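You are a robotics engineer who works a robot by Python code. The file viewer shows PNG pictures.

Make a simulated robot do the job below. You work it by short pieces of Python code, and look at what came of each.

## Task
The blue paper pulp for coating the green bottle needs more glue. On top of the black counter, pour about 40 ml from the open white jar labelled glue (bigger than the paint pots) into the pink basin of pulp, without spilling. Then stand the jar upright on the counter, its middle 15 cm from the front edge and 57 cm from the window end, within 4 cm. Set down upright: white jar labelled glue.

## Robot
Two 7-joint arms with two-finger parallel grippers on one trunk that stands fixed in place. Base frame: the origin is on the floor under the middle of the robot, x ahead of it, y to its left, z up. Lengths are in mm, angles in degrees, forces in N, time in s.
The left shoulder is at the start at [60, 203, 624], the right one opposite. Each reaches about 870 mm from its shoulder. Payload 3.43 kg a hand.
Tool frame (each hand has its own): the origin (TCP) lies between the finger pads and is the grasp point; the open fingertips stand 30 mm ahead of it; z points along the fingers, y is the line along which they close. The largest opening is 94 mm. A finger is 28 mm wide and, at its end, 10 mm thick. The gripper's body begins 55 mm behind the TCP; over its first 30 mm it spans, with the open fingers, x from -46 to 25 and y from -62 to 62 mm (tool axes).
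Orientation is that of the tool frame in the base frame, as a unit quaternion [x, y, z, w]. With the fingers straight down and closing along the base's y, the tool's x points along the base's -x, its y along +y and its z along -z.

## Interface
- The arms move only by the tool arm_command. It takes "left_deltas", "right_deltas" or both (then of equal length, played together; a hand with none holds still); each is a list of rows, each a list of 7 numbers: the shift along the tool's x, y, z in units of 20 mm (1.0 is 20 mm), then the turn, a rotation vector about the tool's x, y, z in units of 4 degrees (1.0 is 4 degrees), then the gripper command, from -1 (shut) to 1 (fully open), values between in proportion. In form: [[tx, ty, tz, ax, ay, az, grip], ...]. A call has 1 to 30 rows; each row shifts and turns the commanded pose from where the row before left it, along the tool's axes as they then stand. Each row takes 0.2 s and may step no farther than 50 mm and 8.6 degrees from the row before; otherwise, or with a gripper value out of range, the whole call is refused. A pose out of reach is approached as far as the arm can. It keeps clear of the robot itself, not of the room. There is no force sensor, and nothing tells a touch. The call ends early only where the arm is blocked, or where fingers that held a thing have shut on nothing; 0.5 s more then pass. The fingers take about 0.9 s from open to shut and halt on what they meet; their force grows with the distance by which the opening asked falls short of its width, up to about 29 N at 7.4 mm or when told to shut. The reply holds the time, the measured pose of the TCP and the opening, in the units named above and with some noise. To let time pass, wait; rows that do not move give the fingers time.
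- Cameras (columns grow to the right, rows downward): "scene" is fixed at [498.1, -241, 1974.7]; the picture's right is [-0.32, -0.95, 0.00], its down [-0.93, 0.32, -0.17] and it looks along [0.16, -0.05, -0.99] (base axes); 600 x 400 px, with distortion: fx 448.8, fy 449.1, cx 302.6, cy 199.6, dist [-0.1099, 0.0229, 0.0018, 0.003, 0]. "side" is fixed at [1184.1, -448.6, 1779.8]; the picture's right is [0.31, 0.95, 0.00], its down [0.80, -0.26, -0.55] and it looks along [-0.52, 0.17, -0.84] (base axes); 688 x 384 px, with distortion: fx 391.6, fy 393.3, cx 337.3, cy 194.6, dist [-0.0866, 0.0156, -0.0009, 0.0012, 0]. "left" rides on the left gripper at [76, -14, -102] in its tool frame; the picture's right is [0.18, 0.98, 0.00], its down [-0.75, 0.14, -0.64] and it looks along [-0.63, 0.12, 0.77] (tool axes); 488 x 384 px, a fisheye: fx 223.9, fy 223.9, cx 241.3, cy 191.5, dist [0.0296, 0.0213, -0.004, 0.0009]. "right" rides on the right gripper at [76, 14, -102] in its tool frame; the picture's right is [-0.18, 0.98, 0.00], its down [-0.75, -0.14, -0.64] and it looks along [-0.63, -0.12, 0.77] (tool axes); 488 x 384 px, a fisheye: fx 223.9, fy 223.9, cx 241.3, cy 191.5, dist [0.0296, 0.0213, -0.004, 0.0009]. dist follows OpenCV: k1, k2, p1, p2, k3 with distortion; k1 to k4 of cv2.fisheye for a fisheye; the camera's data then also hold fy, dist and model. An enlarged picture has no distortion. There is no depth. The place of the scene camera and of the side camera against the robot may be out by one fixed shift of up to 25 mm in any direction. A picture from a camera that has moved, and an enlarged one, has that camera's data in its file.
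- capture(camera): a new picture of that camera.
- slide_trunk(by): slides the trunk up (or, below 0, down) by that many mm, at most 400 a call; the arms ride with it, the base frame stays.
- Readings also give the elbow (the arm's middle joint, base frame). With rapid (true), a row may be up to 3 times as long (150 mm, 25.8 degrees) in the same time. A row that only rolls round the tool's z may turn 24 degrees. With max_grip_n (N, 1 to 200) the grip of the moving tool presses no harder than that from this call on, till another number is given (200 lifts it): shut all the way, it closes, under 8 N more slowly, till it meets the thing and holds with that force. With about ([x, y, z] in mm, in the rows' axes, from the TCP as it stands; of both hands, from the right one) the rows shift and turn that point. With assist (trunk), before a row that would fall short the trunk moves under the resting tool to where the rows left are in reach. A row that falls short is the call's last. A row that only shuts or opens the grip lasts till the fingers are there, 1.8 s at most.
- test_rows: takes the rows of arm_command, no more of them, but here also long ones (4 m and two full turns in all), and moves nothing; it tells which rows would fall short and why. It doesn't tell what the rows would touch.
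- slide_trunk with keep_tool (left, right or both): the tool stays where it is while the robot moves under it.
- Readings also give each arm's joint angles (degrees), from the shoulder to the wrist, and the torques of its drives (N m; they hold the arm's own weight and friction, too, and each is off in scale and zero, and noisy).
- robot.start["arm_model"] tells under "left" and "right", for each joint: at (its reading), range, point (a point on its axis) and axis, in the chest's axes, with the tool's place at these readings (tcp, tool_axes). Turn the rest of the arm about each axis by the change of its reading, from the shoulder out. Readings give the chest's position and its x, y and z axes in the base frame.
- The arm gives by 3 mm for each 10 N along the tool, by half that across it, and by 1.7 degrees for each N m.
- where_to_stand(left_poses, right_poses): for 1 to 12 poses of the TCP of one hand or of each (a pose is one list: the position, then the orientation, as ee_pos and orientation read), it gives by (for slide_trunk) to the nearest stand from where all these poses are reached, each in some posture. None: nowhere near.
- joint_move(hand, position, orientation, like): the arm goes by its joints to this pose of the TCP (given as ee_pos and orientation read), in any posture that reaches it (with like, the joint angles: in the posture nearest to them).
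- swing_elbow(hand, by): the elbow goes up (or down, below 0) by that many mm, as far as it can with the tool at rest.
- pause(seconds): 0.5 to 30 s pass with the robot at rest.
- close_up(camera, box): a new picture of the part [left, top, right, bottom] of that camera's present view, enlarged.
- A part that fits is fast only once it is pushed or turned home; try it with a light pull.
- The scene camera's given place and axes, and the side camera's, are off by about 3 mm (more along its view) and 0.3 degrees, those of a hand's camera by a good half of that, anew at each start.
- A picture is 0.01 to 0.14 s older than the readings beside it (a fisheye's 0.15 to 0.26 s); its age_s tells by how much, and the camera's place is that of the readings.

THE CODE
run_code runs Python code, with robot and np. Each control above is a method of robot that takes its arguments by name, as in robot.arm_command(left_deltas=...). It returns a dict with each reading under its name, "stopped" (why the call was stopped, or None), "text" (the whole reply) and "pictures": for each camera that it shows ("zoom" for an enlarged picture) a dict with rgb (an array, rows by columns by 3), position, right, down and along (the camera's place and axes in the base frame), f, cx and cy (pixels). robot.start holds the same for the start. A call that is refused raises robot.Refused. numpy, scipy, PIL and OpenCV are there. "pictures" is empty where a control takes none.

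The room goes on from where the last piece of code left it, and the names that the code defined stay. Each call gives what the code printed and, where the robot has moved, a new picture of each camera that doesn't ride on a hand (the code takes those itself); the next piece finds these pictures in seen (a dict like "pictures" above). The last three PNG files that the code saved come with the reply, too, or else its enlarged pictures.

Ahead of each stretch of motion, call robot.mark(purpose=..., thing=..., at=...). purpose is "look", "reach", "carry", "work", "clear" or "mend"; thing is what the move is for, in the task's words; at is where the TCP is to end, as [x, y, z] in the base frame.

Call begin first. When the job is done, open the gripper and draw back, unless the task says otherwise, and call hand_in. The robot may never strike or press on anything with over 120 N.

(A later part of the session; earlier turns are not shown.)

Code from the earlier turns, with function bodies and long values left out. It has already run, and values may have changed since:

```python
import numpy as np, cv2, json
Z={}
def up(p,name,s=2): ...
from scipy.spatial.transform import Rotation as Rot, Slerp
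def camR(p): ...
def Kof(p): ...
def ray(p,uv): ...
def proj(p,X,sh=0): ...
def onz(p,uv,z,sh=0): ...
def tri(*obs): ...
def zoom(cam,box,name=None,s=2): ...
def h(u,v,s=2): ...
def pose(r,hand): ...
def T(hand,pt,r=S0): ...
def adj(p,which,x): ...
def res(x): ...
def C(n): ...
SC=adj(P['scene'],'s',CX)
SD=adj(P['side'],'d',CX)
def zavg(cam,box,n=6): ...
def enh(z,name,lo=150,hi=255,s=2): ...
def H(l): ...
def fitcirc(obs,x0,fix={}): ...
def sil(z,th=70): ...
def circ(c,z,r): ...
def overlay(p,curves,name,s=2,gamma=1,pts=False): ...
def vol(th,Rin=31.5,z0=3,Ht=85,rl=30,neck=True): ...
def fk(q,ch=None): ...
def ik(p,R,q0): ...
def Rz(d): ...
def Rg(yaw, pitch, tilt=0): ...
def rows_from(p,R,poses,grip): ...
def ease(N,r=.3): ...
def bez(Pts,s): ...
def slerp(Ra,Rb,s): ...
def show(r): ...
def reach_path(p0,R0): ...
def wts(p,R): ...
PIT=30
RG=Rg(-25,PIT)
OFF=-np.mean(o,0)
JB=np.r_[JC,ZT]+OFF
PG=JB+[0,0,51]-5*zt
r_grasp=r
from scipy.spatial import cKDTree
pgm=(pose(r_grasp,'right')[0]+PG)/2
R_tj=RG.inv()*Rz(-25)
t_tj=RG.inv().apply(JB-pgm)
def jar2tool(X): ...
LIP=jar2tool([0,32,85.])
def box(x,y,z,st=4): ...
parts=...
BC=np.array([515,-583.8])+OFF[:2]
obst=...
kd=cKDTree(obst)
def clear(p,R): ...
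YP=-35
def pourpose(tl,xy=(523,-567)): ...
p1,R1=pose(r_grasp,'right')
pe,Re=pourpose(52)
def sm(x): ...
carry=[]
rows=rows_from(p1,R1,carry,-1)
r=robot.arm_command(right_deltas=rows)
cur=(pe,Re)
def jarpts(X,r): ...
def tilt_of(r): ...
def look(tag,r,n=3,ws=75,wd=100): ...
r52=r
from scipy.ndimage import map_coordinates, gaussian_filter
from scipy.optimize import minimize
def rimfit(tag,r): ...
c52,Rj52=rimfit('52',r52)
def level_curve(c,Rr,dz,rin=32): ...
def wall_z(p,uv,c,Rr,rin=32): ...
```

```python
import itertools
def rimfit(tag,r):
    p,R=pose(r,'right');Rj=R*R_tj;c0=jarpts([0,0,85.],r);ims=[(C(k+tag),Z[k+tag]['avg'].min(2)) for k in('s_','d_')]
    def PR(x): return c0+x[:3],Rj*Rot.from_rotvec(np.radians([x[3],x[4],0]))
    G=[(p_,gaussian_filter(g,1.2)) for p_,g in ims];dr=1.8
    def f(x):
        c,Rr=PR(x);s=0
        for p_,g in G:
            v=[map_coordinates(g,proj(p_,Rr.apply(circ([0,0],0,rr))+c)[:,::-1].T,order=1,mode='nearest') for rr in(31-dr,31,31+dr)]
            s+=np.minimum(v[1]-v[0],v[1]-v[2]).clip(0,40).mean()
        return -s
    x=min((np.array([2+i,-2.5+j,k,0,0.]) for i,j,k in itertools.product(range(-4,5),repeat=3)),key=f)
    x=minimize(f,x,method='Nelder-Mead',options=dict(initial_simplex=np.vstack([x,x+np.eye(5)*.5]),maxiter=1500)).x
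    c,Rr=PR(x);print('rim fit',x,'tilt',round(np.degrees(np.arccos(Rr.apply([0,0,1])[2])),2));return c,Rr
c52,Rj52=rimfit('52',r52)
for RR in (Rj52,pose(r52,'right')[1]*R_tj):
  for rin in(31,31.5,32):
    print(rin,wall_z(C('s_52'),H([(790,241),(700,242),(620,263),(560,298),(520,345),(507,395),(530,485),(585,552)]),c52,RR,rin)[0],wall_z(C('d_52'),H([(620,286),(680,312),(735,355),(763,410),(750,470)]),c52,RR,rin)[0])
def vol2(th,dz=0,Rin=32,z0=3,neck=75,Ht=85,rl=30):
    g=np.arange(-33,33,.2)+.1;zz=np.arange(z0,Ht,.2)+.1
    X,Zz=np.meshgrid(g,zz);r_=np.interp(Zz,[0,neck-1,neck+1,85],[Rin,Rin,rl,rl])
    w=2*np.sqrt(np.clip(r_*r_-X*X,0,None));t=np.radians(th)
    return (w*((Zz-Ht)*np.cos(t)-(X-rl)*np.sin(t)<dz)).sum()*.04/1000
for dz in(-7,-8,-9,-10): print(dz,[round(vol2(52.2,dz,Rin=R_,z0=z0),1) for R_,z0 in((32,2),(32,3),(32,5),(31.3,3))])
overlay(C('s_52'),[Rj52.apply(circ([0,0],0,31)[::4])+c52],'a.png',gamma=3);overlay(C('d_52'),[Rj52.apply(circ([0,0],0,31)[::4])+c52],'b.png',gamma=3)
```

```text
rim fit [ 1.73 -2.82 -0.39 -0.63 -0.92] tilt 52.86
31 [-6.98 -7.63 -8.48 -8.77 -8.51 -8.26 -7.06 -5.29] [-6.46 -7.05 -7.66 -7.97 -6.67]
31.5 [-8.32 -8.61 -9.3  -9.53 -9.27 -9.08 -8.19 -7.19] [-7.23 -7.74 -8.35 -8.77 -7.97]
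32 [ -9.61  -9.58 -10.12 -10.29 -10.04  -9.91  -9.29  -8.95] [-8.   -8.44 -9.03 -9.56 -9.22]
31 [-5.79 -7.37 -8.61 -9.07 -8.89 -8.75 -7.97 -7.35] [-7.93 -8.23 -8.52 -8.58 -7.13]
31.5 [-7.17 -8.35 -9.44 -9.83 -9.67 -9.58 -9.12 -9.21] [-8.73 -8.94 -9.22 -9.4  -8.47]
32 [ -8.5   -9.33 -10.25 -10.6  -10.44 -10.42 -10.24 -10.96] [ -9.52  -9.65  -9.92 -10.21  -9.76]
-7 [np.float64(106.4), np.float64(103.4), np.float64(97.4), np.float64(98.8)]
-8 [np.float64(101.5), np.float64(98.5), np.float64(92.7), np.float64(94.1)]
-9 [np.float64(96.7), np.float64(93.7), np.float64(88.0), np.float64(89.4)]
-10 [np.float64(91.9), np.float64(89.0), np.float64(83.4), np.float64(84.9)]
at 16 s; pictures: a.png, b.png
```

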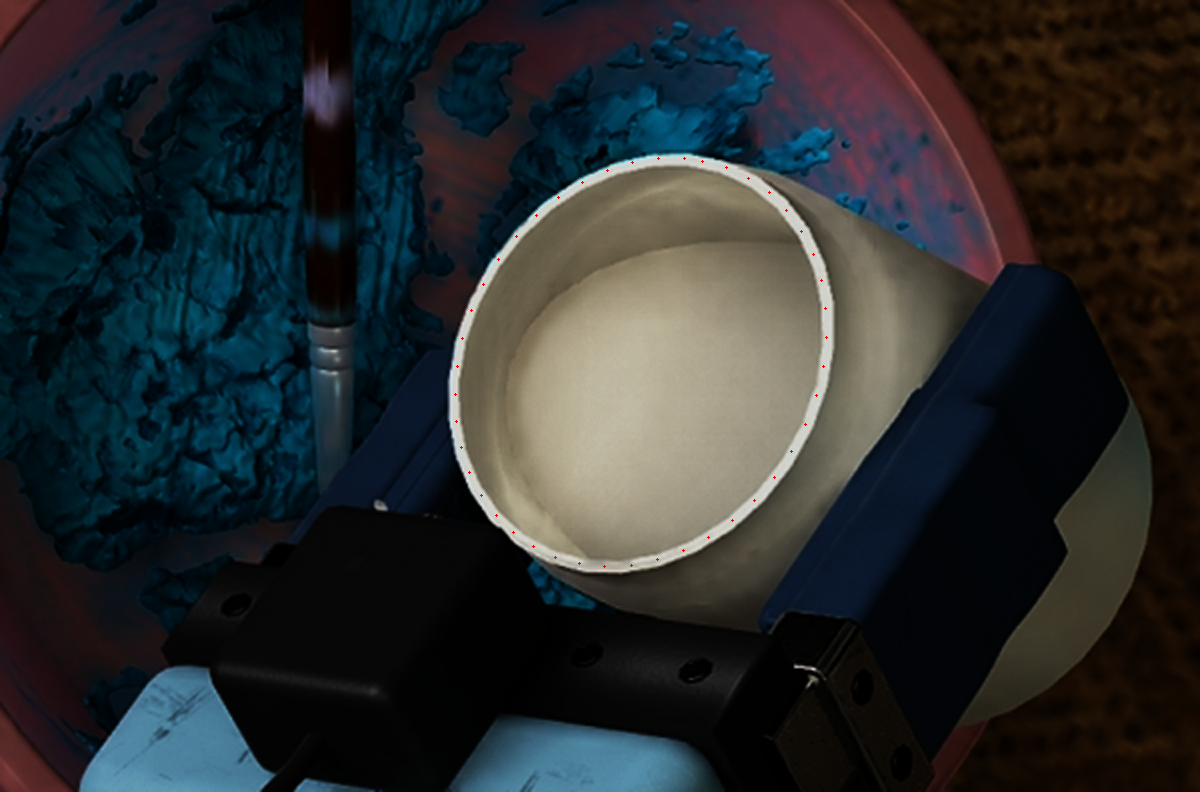

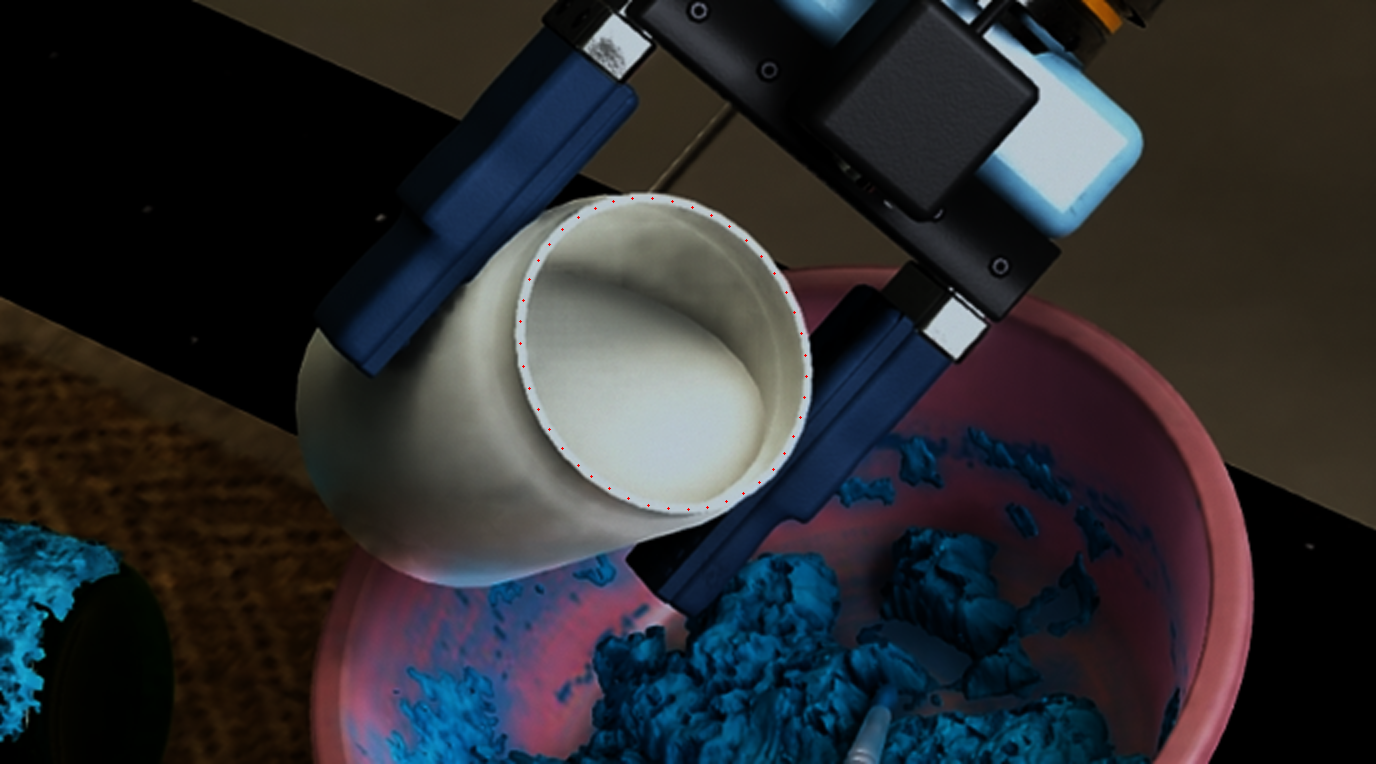

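```python
XY=np.array([526,-562.])
N=18;ps=[]
for i,s in enumerate(ease(N,.25)):
    tl=52+20*(1-(1-s)**1.35);ps.append(pourpose(tl,np.array([523,-567.])+(XY-[523,-567])*sm((tl-52)/10)))
robot.mark(purpose='work',thing='white jar labelled glue',at=list(map(float,ps[-1][0])))
r=robot.arm_command(right_deltas=rows_from(*cur,ps,-1));cur=ps[-1];show(r);print('tilt',tilt_of(r),cur[0])
look('72',r,n=1);r72=r
```

```text
code23:5: RuntimeWarning: invalid value encountered in scalar power
  tl=52+20*(1-(1-s)**1.35);ps.append(pourpose(tl,np.array([523,-567.])+(XY-[523,-567])*sm((tl-52)/10)))
Traceback (most recent call last):
  File "code23", line 5, in <module>
    tl=52+20*(1-(1-s)**1.35);ps.append(pourpose(tl,np.array([523,-567.])+(XY-[523,-567])*sm((tl-52)/10)))
                                       ~~~~~~~~^^^^^^^^^^^^^^^^^^^^^^^^^^^^^^^^^^^^^^^^^^^^^^^^^^^^^^^^^
  File "code19", line 19, in pourpose
    R=Rg(YP,PIT,tl);z=np.interp(tl,[0,30,45,58,72],[975,962,944,928,918]);return np.r_[xy,z]-R.apply(LIP),R
  File "code12", line 17, in Rg
    return Rz(yaw)*Rot.from_euler('x',-tilt,degrees=True)*Rot.from_euler('y',90+pitch,degrees=True)
           ~~~~~~~^~~~~~~~~~~~~~~~~~~~~~~~~~~~~~~~~~~~~~~
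ValueError: Found zero norm quaternions in `quat`.
at 16 s; pictures: none, as the robot has not moved
```

```python
def ease(N,r=.3):
    t=(np.arange(N)+.5)/N;v=np.sin(np.pi/2*np.clip(np.minimum(t,1-t)/r,0,1));return np.clip(np.cumsum(v)/v.sum(),0,1)
N=18;ps=[]
for i,s in enumerate(ease(N,.25)):
    tl=52+20*(1-(1-s)**1.35);ps.append(pourpose(tl,np.array([523,-567.])+(XY-[523,-567])*sm((tl-52)/10)))
robot.mark(purpose='work',thing='white jar labelled glue',at=list(map(float,ps[-1][0])))
r=robot.arm_command(right_deltas=rows_from(*cur,ps,-1));cur=ps[-1];show(r);print('tilt',tilt_of(r),cur[0])
look('72',r,n=1);r72=r
```

```text
rows 18 max mm 2.0 max deg 1.7
{'t': 19.6, 'stopped': None, 'right_ee_pos': [497.8, -589.1, 937.7], 'right_orientation': [-0.069, 0.757, -0.607, 0.232], 'right_finger_gap': 68.2, 'right_joint angles': [49.5, 0.8, 34.8, 97.3, -108.9, 51.9, 24.8], 'right_joint torques': [-3.05, -9.63, 3.33, -6.62, -0.84, 0.28, -0.07], 'right_elbow': [97.2, -331.9, 1008.6], 'chest position': [0.6, -0.3, 688.5]}
tilt 71.97758566590977 [ 499.75 -590.45  939.18]
at 20 s; pictures: scene, side, a.png, b.png, c.png
```

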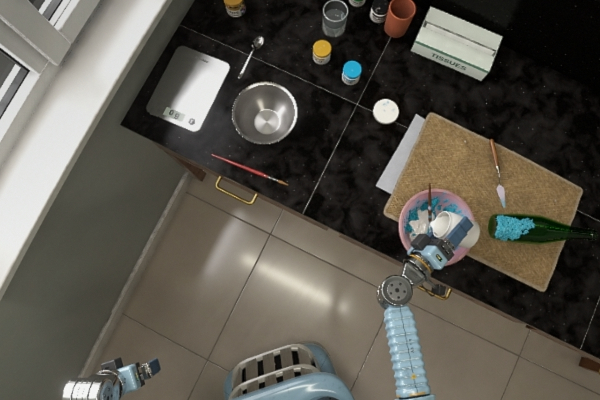

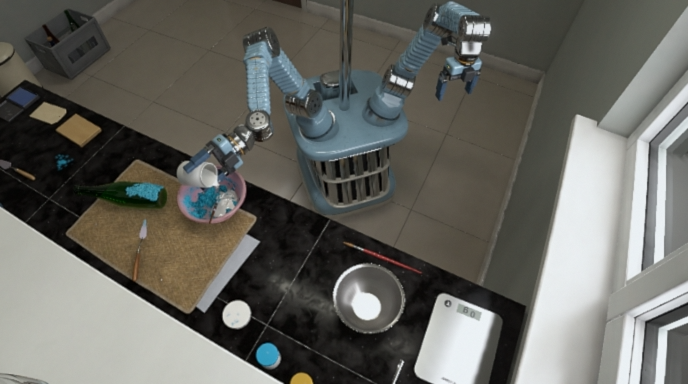

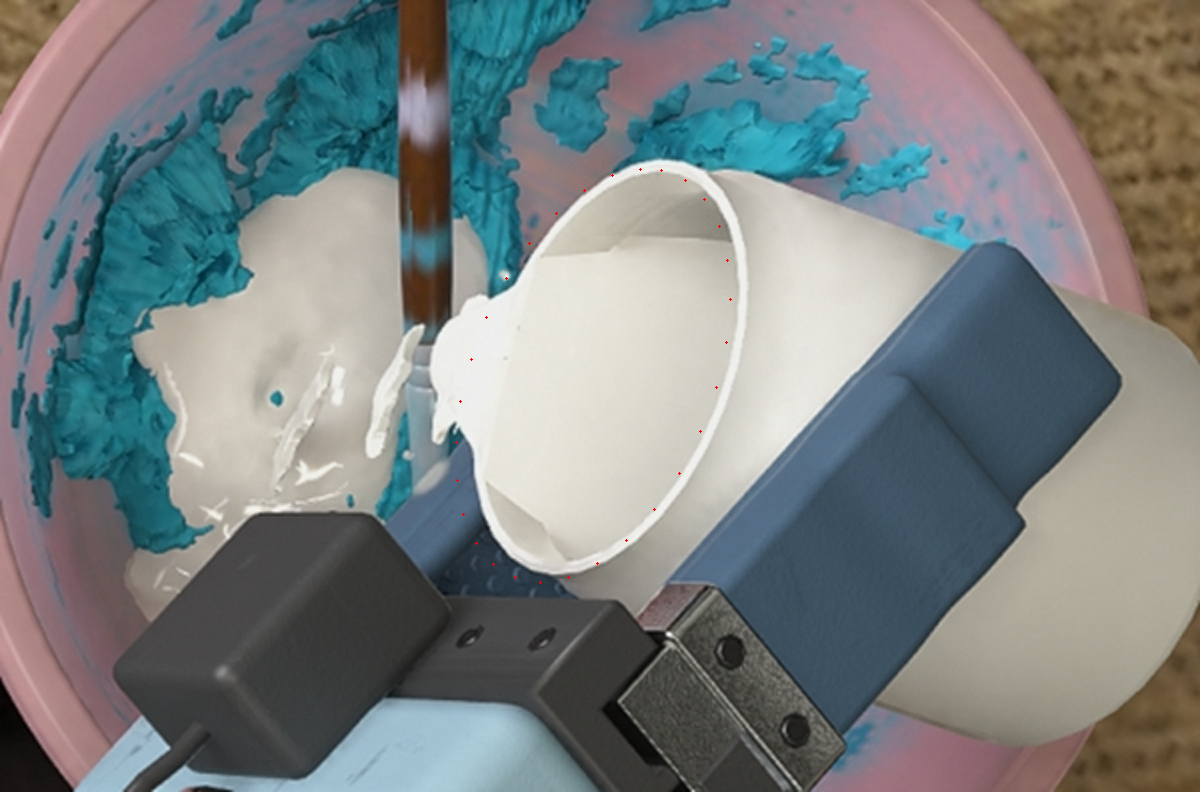

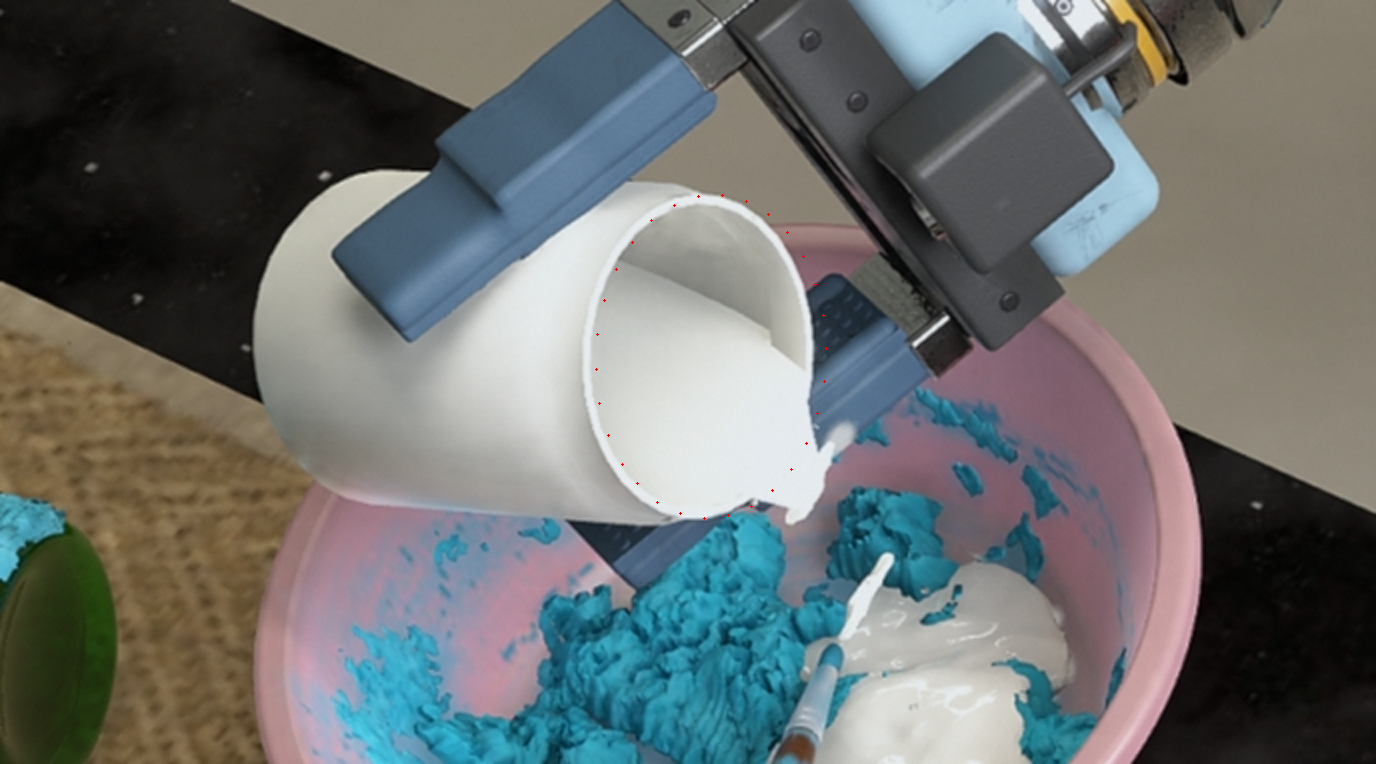

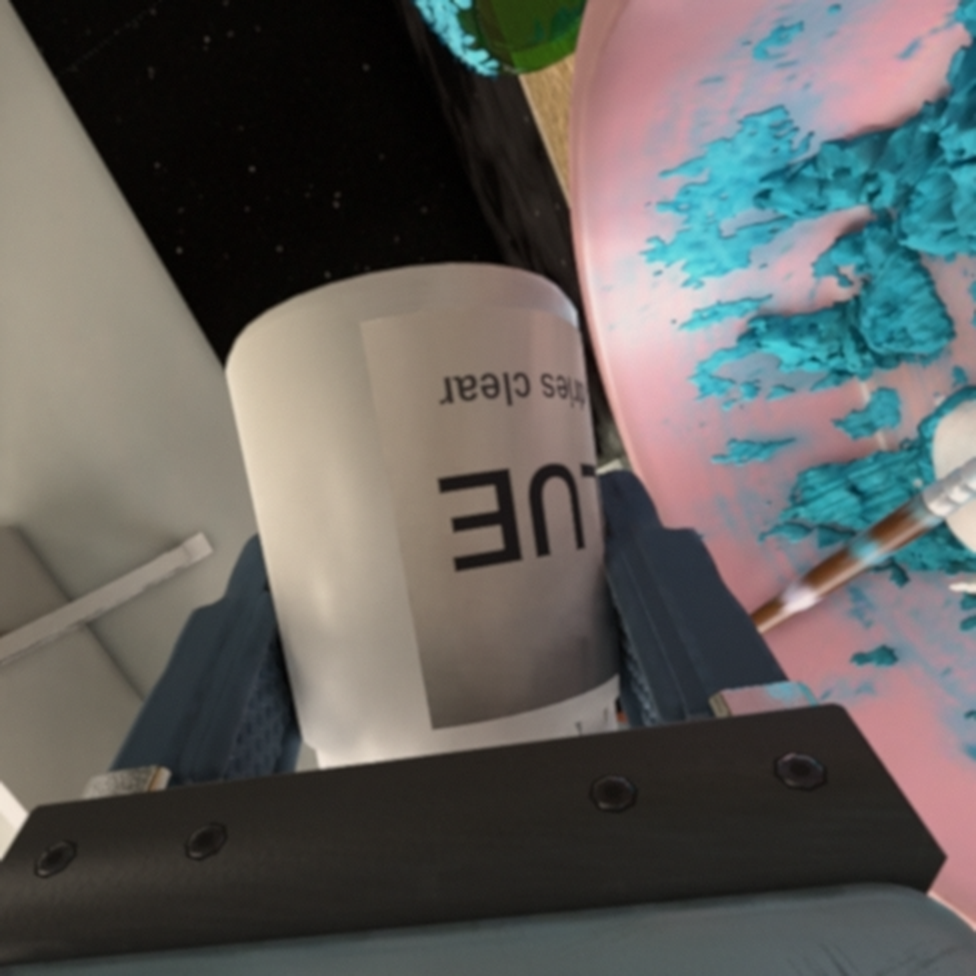

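```python
look('72b',r,n=1,ws=60,wd=70)
c72,Rj72=rimfit('72',r72)
for RR in (Rj72,pose(r72,'right')[1]*R_tj):
    print(wall_z(C('s_72'),H([(720,240),(680,237),(640,236)]),c72,RR,32),wall_z(C('d_72'),H([(630,264),(700,294),(760,325)]),c72,RR,32))
    print(wall_z(C('s_72'),H([(600,253),(550,257),(500,490),(535,518)]),c72,RR,30),wall_z(C('d_72'),H([(780,350),(800,368)]),c72,RR,30))
for dz in range(0,9): print(dz,round(vol2(72,dz),1))
X,er=tri((C('s_72'),h(428,482)),(C('d_72'),h(845,432)));print(X,er,Rj72.inv().apply(X-c72))
```

```text
rim fit [ 0.39 -2.4   2.03 -0.75 -0.44] tilt 72.73
(array([6.08, 5.93, 5.66]), array([61.11, 66.67, 72.09])) (array([5.58, 5.2 , 4.94]), array([41.82, 57.96, 72.34]))
(array([5.6 , 5.43, 5.33, 6.05]), array([77.03, 83.74, 82.87, 77.52])) (array([5.16, 4.77]), array([78.98, 84.3 ]))
(array([5.96, 5.78, 5.5 ]), array([61.11, 66.62, 72.  ])) (array([4.84, 4.68, 4.63]), array([40.89, 57.18, 71.71]))
(array([5.43, 5.3 , 5.14, 5.7 ]), array([76.89, 83.56, 82.38, 76.95])) (array([4.94, 4.64]), array([78.45, 83.83]))
0 51.2
1 55.5
2 60.1
3 64.7
4 69.4
5 74.3
6 79.2
7 84.2
8 89.3
[ 510.34 -550.    902.26] [0.33, 0.33] [-16.8   45.42  -2.77]
at 23 s; pictures: a.png, b.png, c.png
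```

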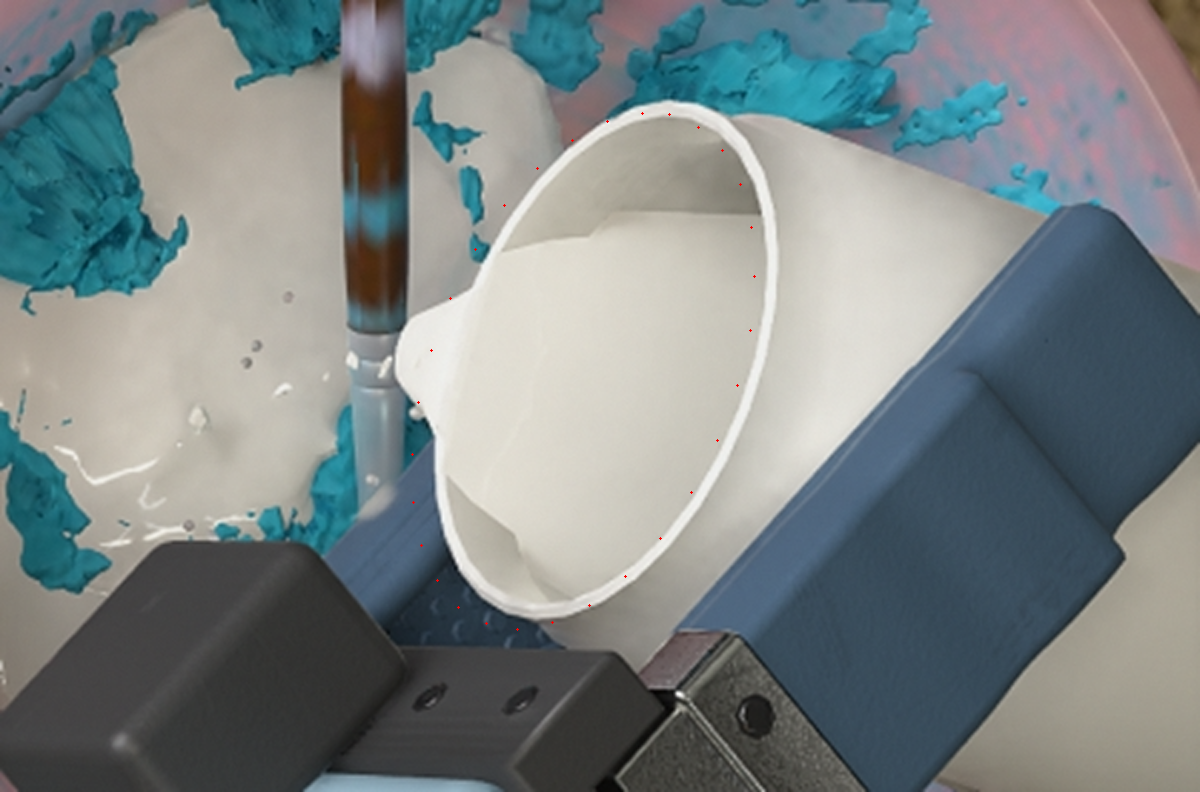

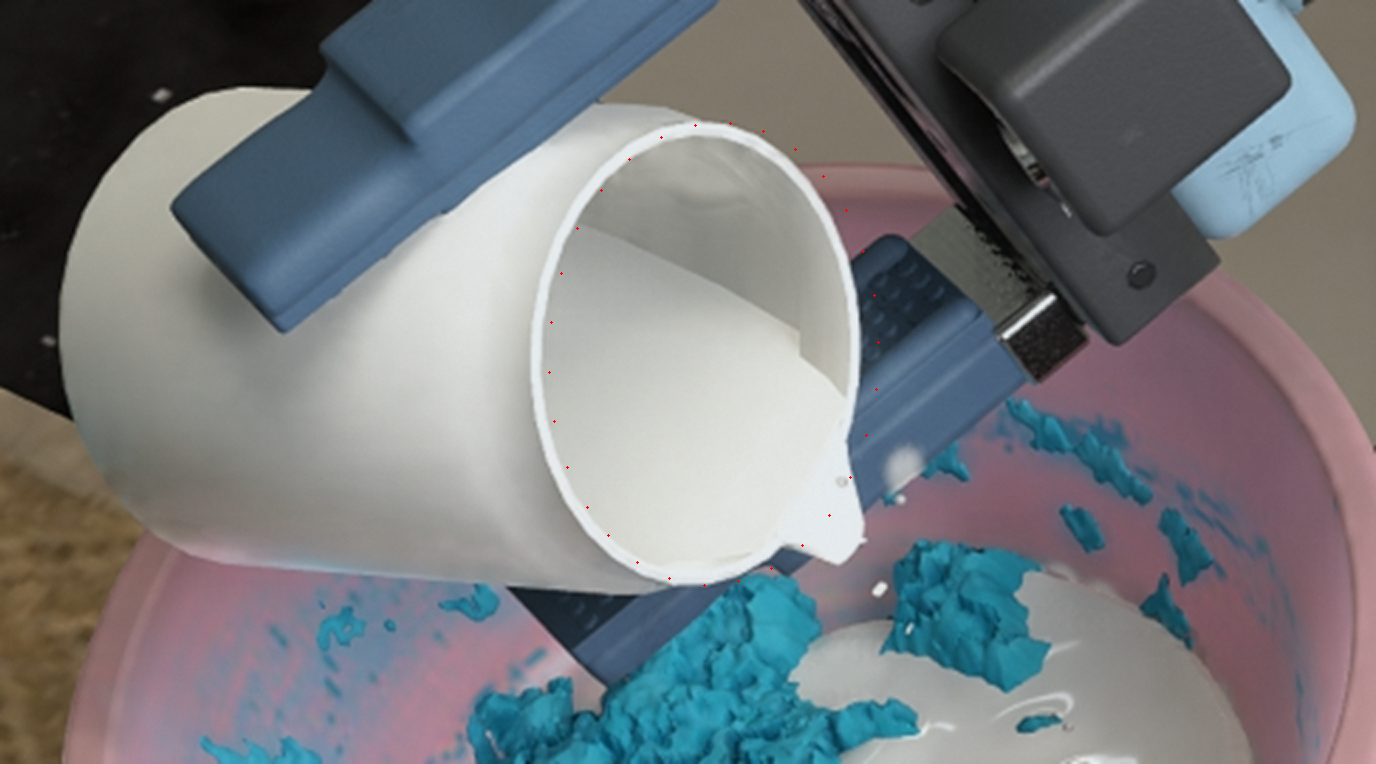

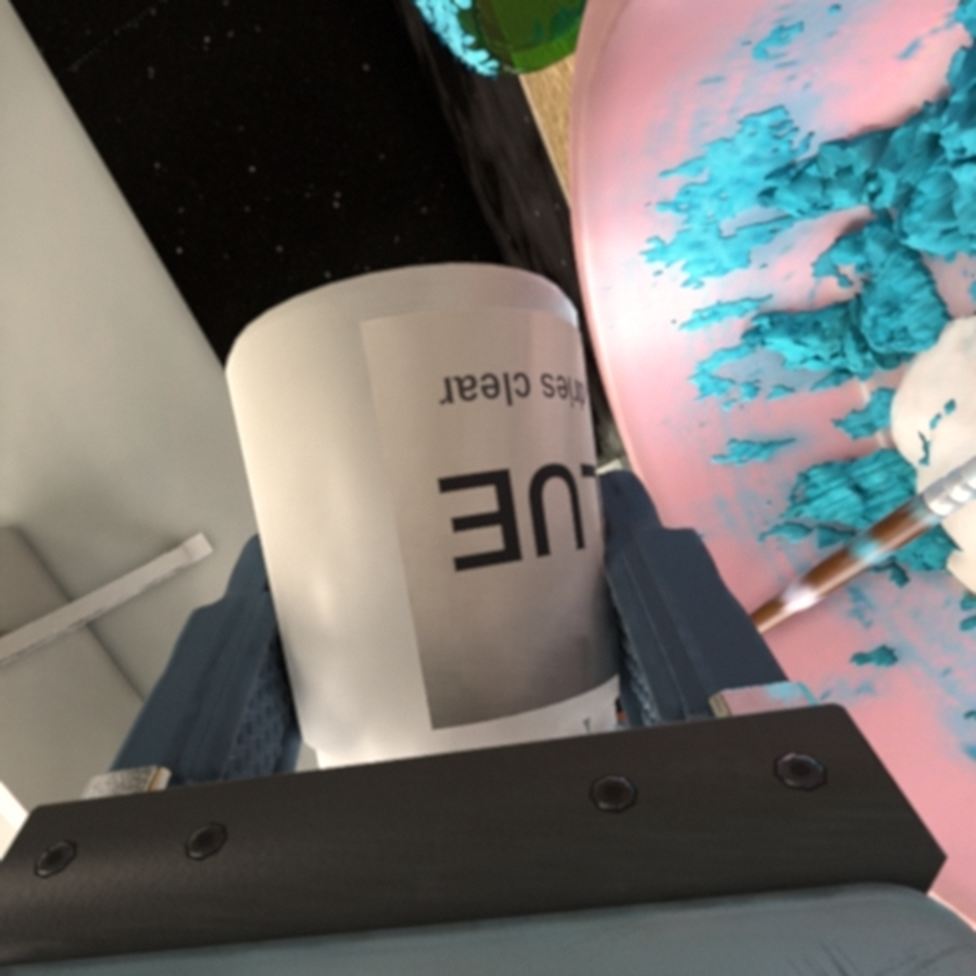

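```python
def levelfit(tag,c,Rr,lo=-3,hi=9,rin=32,zr=(40,72)):
    out=[];u=Rr.apply([0,0,1]);dn=np.array([0,0,-1.])+u*u[2];dn/=np.linalg.norm(dn);zl0=(c+30*dn)[2]
    aa=np.linspace(0,2*np.pi,1440);ring=np.c_[np.cos(aa),np.sin(aa),0*aa];Nn=Rr.apply(ring);B=rin*Nn+c
    for k in('s_','d_'):
        p=C(k+tag);g=gaussian_filter(p['avg'].mean(2),.7);sc=[];dzs=np.arange(lo,hi,.1)
        for dz in dzs:
            t=(zl0+dz-B[:,2])/u[2];X=B+t[:,None]*u;d=p['position']-X;Y=X+d*(-t/(d@u))[:,None]
            ok=(t>zr[0]-85)&(t<zr[1]-85)&(np.linalg.norm(Y-c,axis=1)<27.5)
            if ok.sum()<5: sc.append(0);continue
            v=[map_coordinates(g,proj(p,X[ok]+u*s/u[2])[:,::-1].T,order=1) for s in(-.4,.4)];sc.append(abs((v[0]-v[1]).mean()))
        out.append((round(float(dzs[np.argmax(sc)]),1),round(float(max(sc)),1)))
    return out
Rk=pose(r72,'right')[1]*R_tj;Rm=slerp(Rk,Rj72,.5)
print('52',levelfit('52',c52,slerp(pose(r52,'right')[1]*R_tj,Rj52,.5),-14,-5,zr=(30,68)))
look('72c',r,n=1,ws=60,wd=70)
for tg in('72','72b','72c'): print(tg,levelfit(tg,c72,Rm))
```

```text
52 [(-10.0, 8.2), (-9.5, 11.4)]
72 [(5.7, 24.9), (5.0, 24.3)]
72b [(3.7, 26.7), (3.5, 22.7)]
72c [(3.3, 22.6), (3.2, 23.3)]
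at 26 s; pictures: a.png, b.png, c.png
```

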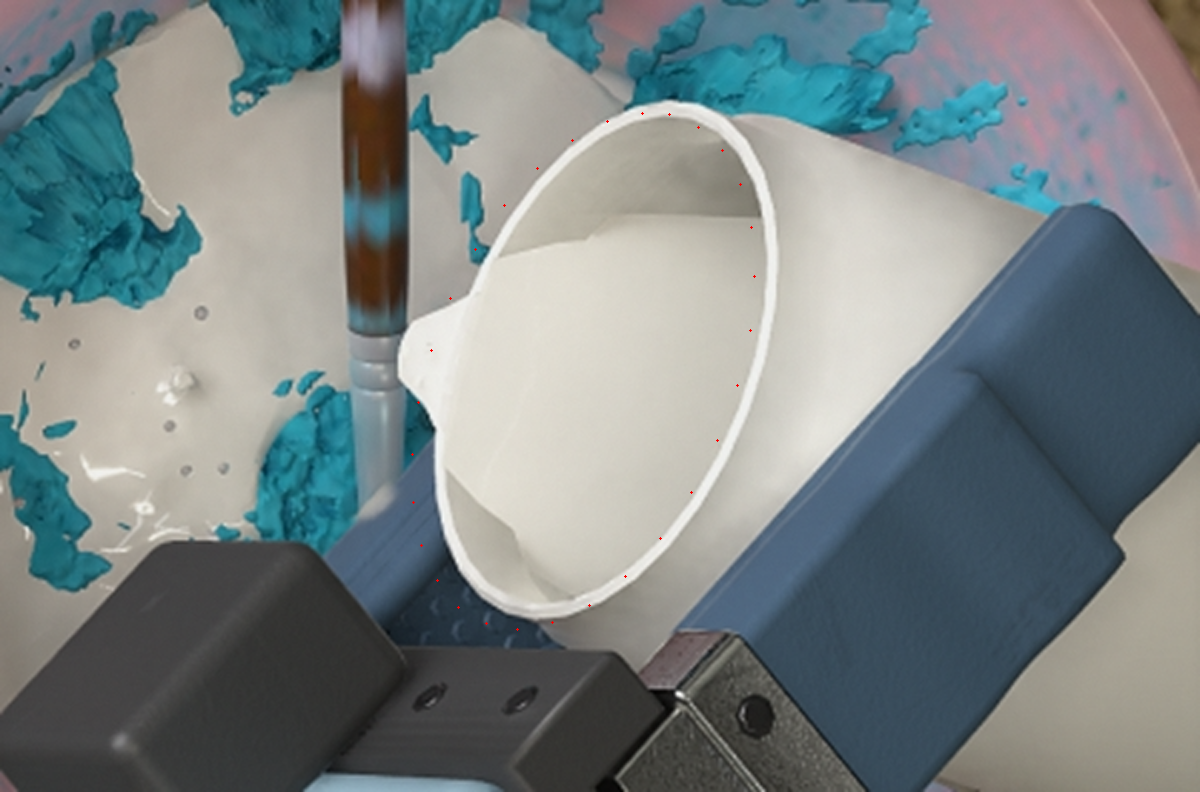

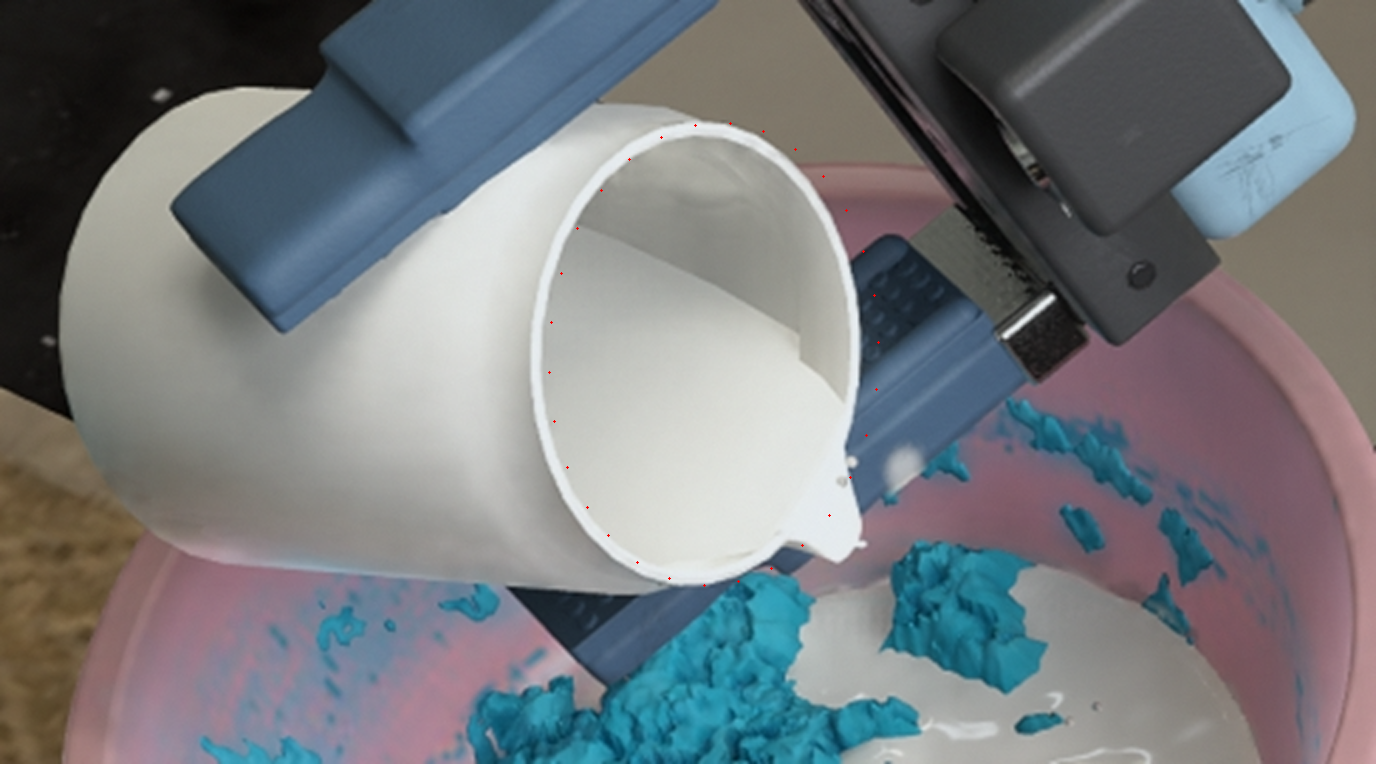

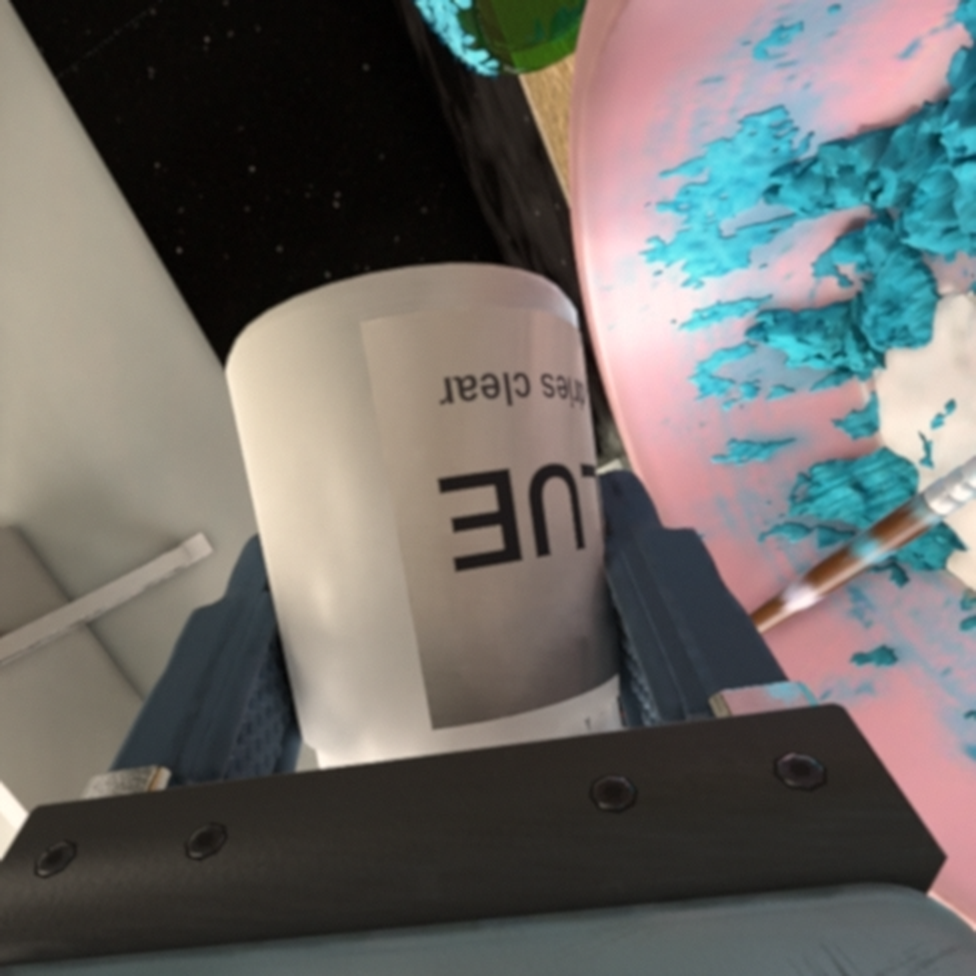

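```python
V0=vol2(52.55,-9.75);print('V0',V0,'out',V0-vol2(72.35,3.2),[(t,round(V0-vol2(t+.35,3.3),1)) for t in(75,76,76.5,77)])
def pp(tl,roll,xy=XY):
    p,R=pourpose(tl,xy);c=p+R.apply(jar2tool([0,0,85.]));R2=R*R_tj*Rz(roll)*R_tj.inv();return c-R2.apply(jar2tool([0,0,85.])),R2
ps=[pp(72+4.2*s,10*sm(s*1.3)) for s in ease(12,.25)]
robot.mark(purpose='work',thing='white jar labelled glue',at=list(map(float,ps[-1][0])))
r=robot.arm_command(right_deltas=rows_from(*cur,ps,-1));cur=ps[-1];show(r);print('tilt',tilt_of(r))
r=robot.pause(seconds=2);print(r['t'],'tilt',tilt_of(r))
look('76',r,n=1,ws=66,wd=80);r76=r
c76,Rj76=rimfit('76',r76);Rm=slerp(pose(r76,'right')[1]*R_tj,Rj76,.5);tm=np.degrees(np.arccos(Rm.apply([0,0,1])[2]))
L=levelfit('76',c76,Rm);print(tm,L,'out',[round(V0-vol2(tm,l[0]),1) for l in L])
```

```text
V0 88.60547453203608 out 24.369389927307196 [(75, np.float64(35.4)), (76, np.float64(39.0)), (76.5, np.float64(40.8)), (77, np.float64(42.6))]
rows 12 max mm 0.5 max deg 2.0
{'t': 29.0, 'stopped': None, 'right_ee_pos': [498.3, -588.0, 940.5], 'right_orientation': [-0.134, 0.784, -0.58, 0.177], 'right_finger_gap': 68.1, 'right_joint angles': [48.8, 0.8, 34.8, 92.7, -96.9, 50.6, 5.1], 'right_joint torques': [-2.8, -9.23, 3.31, -6.52, -0.78, -0.14, -0.05], 'right_elbow': [98.0, -331.3, 1006.5], 'chest position': [0.6, -0.3, 688.5]}
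tilt 76.22565785533406
31.1 tilt 76.22565785533406
rim fit [ 0.33 -2.61  2.85 -0.55 -0.31] tilt 76.71
76.46857548221855 [(3.6, 23.9), (3.1, 26.3)] out [np.float64(38.1), np.float64(40.3)]
at 32 s; pictures: scene, side, a.png, b.png, c.png
```

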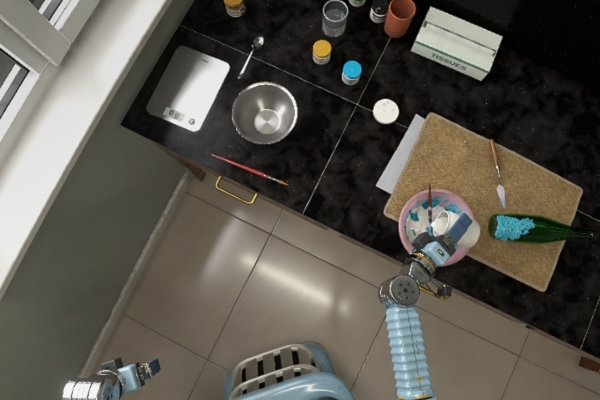

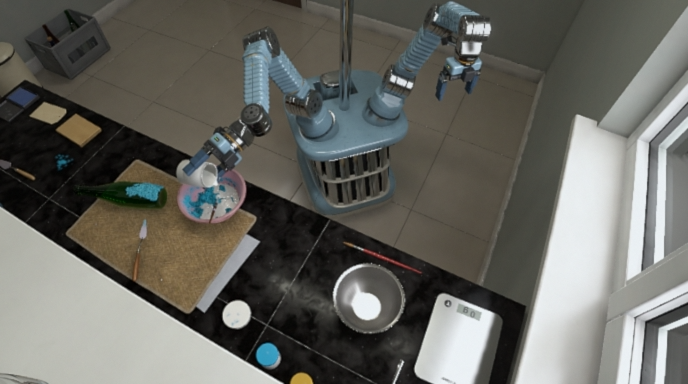

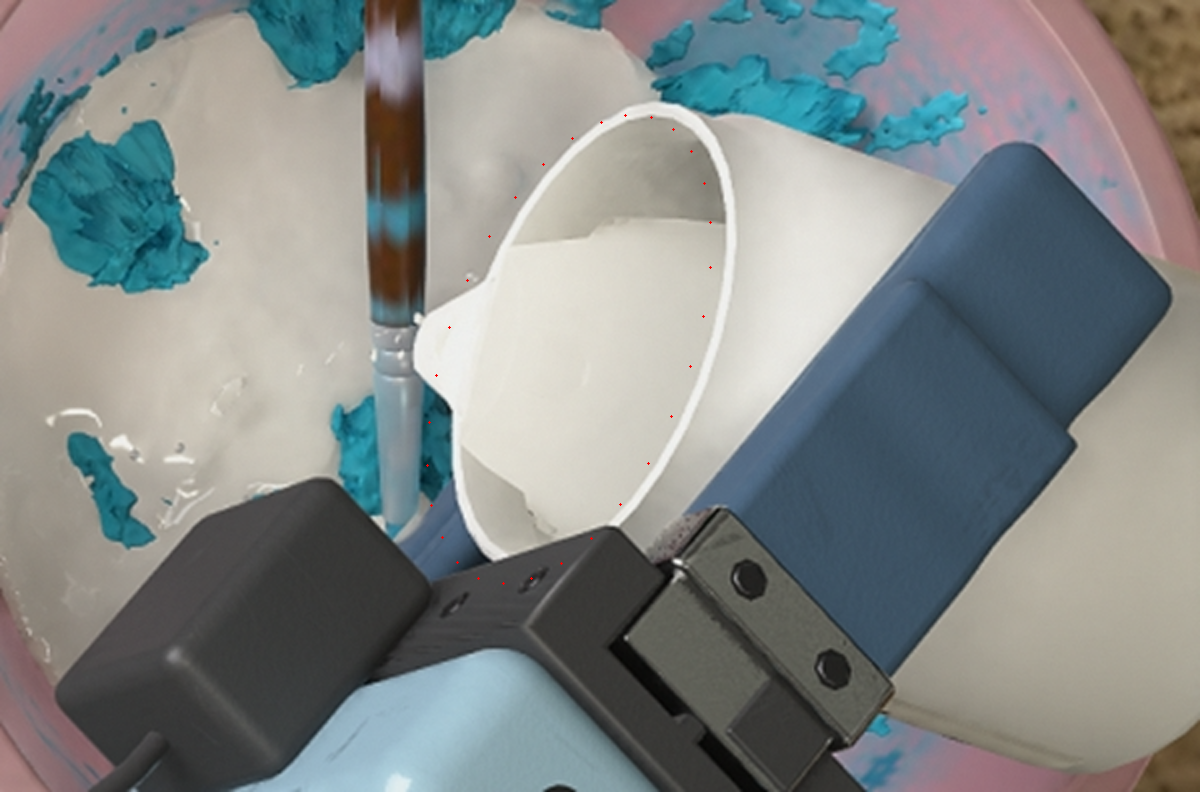

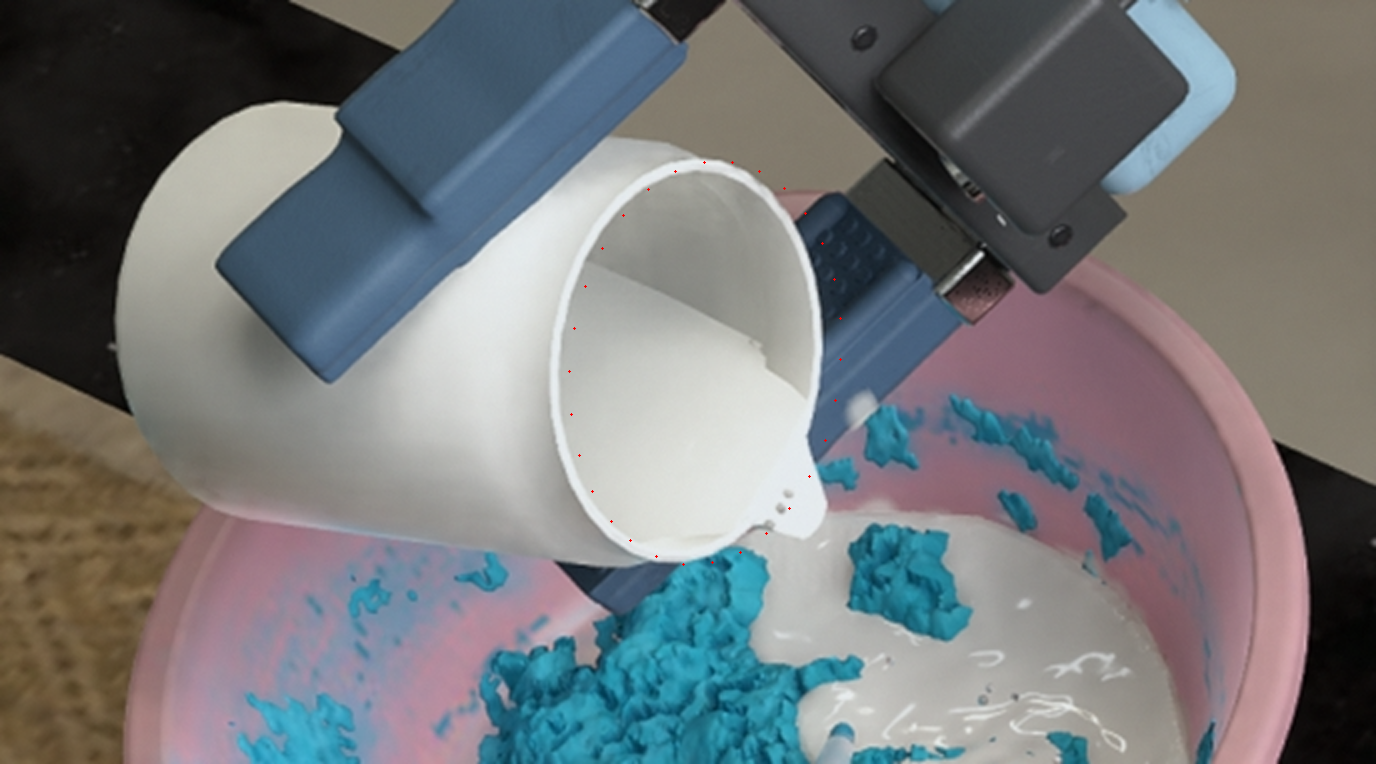

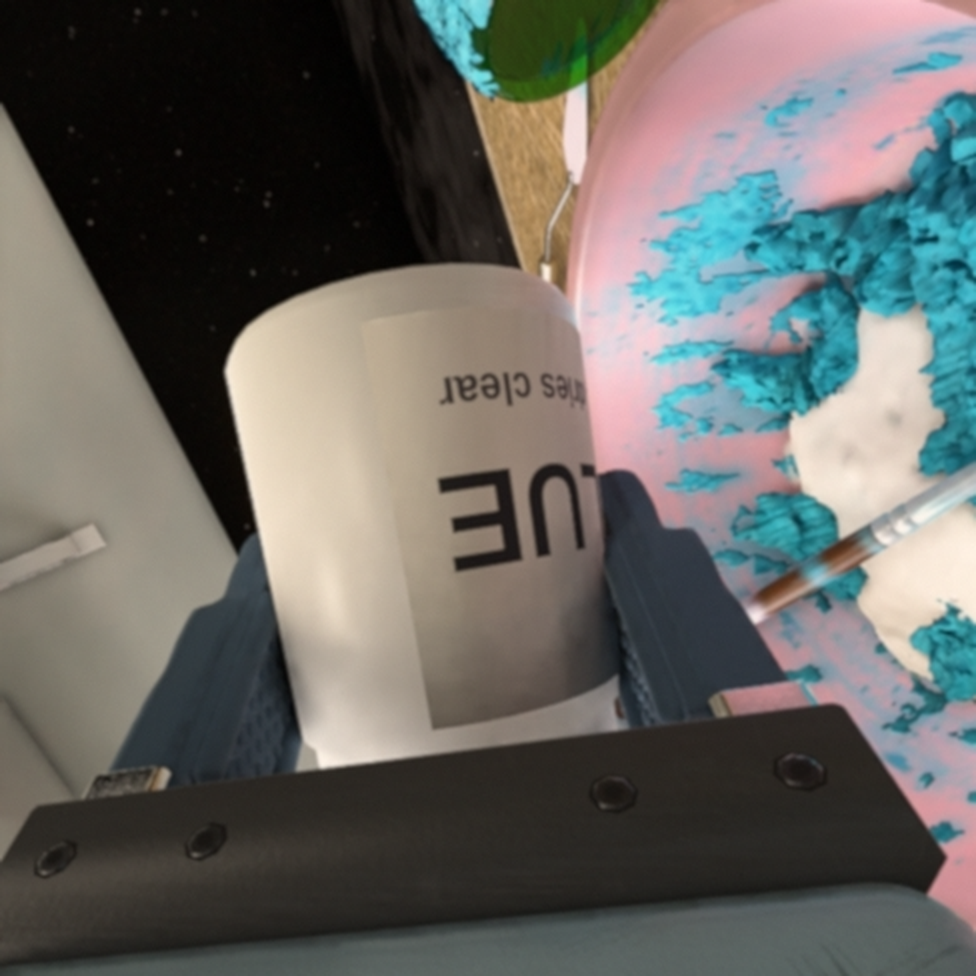

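```python
ps=[pp(76.2+(45-76.2)*s,10*(1-sm((s-.25)/.75))) for s in ease(10,.3)]
robot.mark(purpose='work',thing='white jar labelled glue',at=list(map(float,ps[-1][0])))
r=robot.arm_command(right_deltas=rows_from(*cur,ps,-1));cur=ps[-1];show(r);print('tilt',tilt_of(r))
look('45',r,n=2,ws=75,wd=90);r45=r
c45,Rj45=rimfit('45',r45);Rm=slerp(pose(r45,'right')[1]*R_tj,Rj45,.5);tm=np.degrees(np.arccos(Rm.apply([0,0,1])[2]))
L=levelfit('45',c45,Rm,-35,-15,zr=(8,70));print(tm,L,'out',[round(V0-vol2(tm,l[0]),1) for l in L])
```

```text
rows 10 max mm 2.2 max deg 4.7
{'t': 34.5, 'stopped': None, 'right_ee_pos': [494.9, -593.0, 944.5], 'right_orientation': [0.061, 0.822, -0.455, 0.338], 'right_finger_gap': 68.1, 'right_joint angles': [49.7, -1.3, 32.0, 89.6, -82.2, 42.4, 24.0], 'right_joint torques': [-3.16, -8.78, 3.13, -6.84, -0.66, -0.4, -0.04], 'right_elbow': [85.9, -325.8, 1007.3], 'chest position': [0.6, -0.3, 688.5]}
tilt 44.936500120195866
rim fit [ 1.05 -2.54 -0.02 -0.84 -0.76] tilt 45.78
45.354885474524 [(-26.9, 8.0), (-26.7, 4.6)] out [np.float64(39.5), np.float64(38.8)]
at 36 s; pictures: scene, side, a.png, b.png, c.png
```

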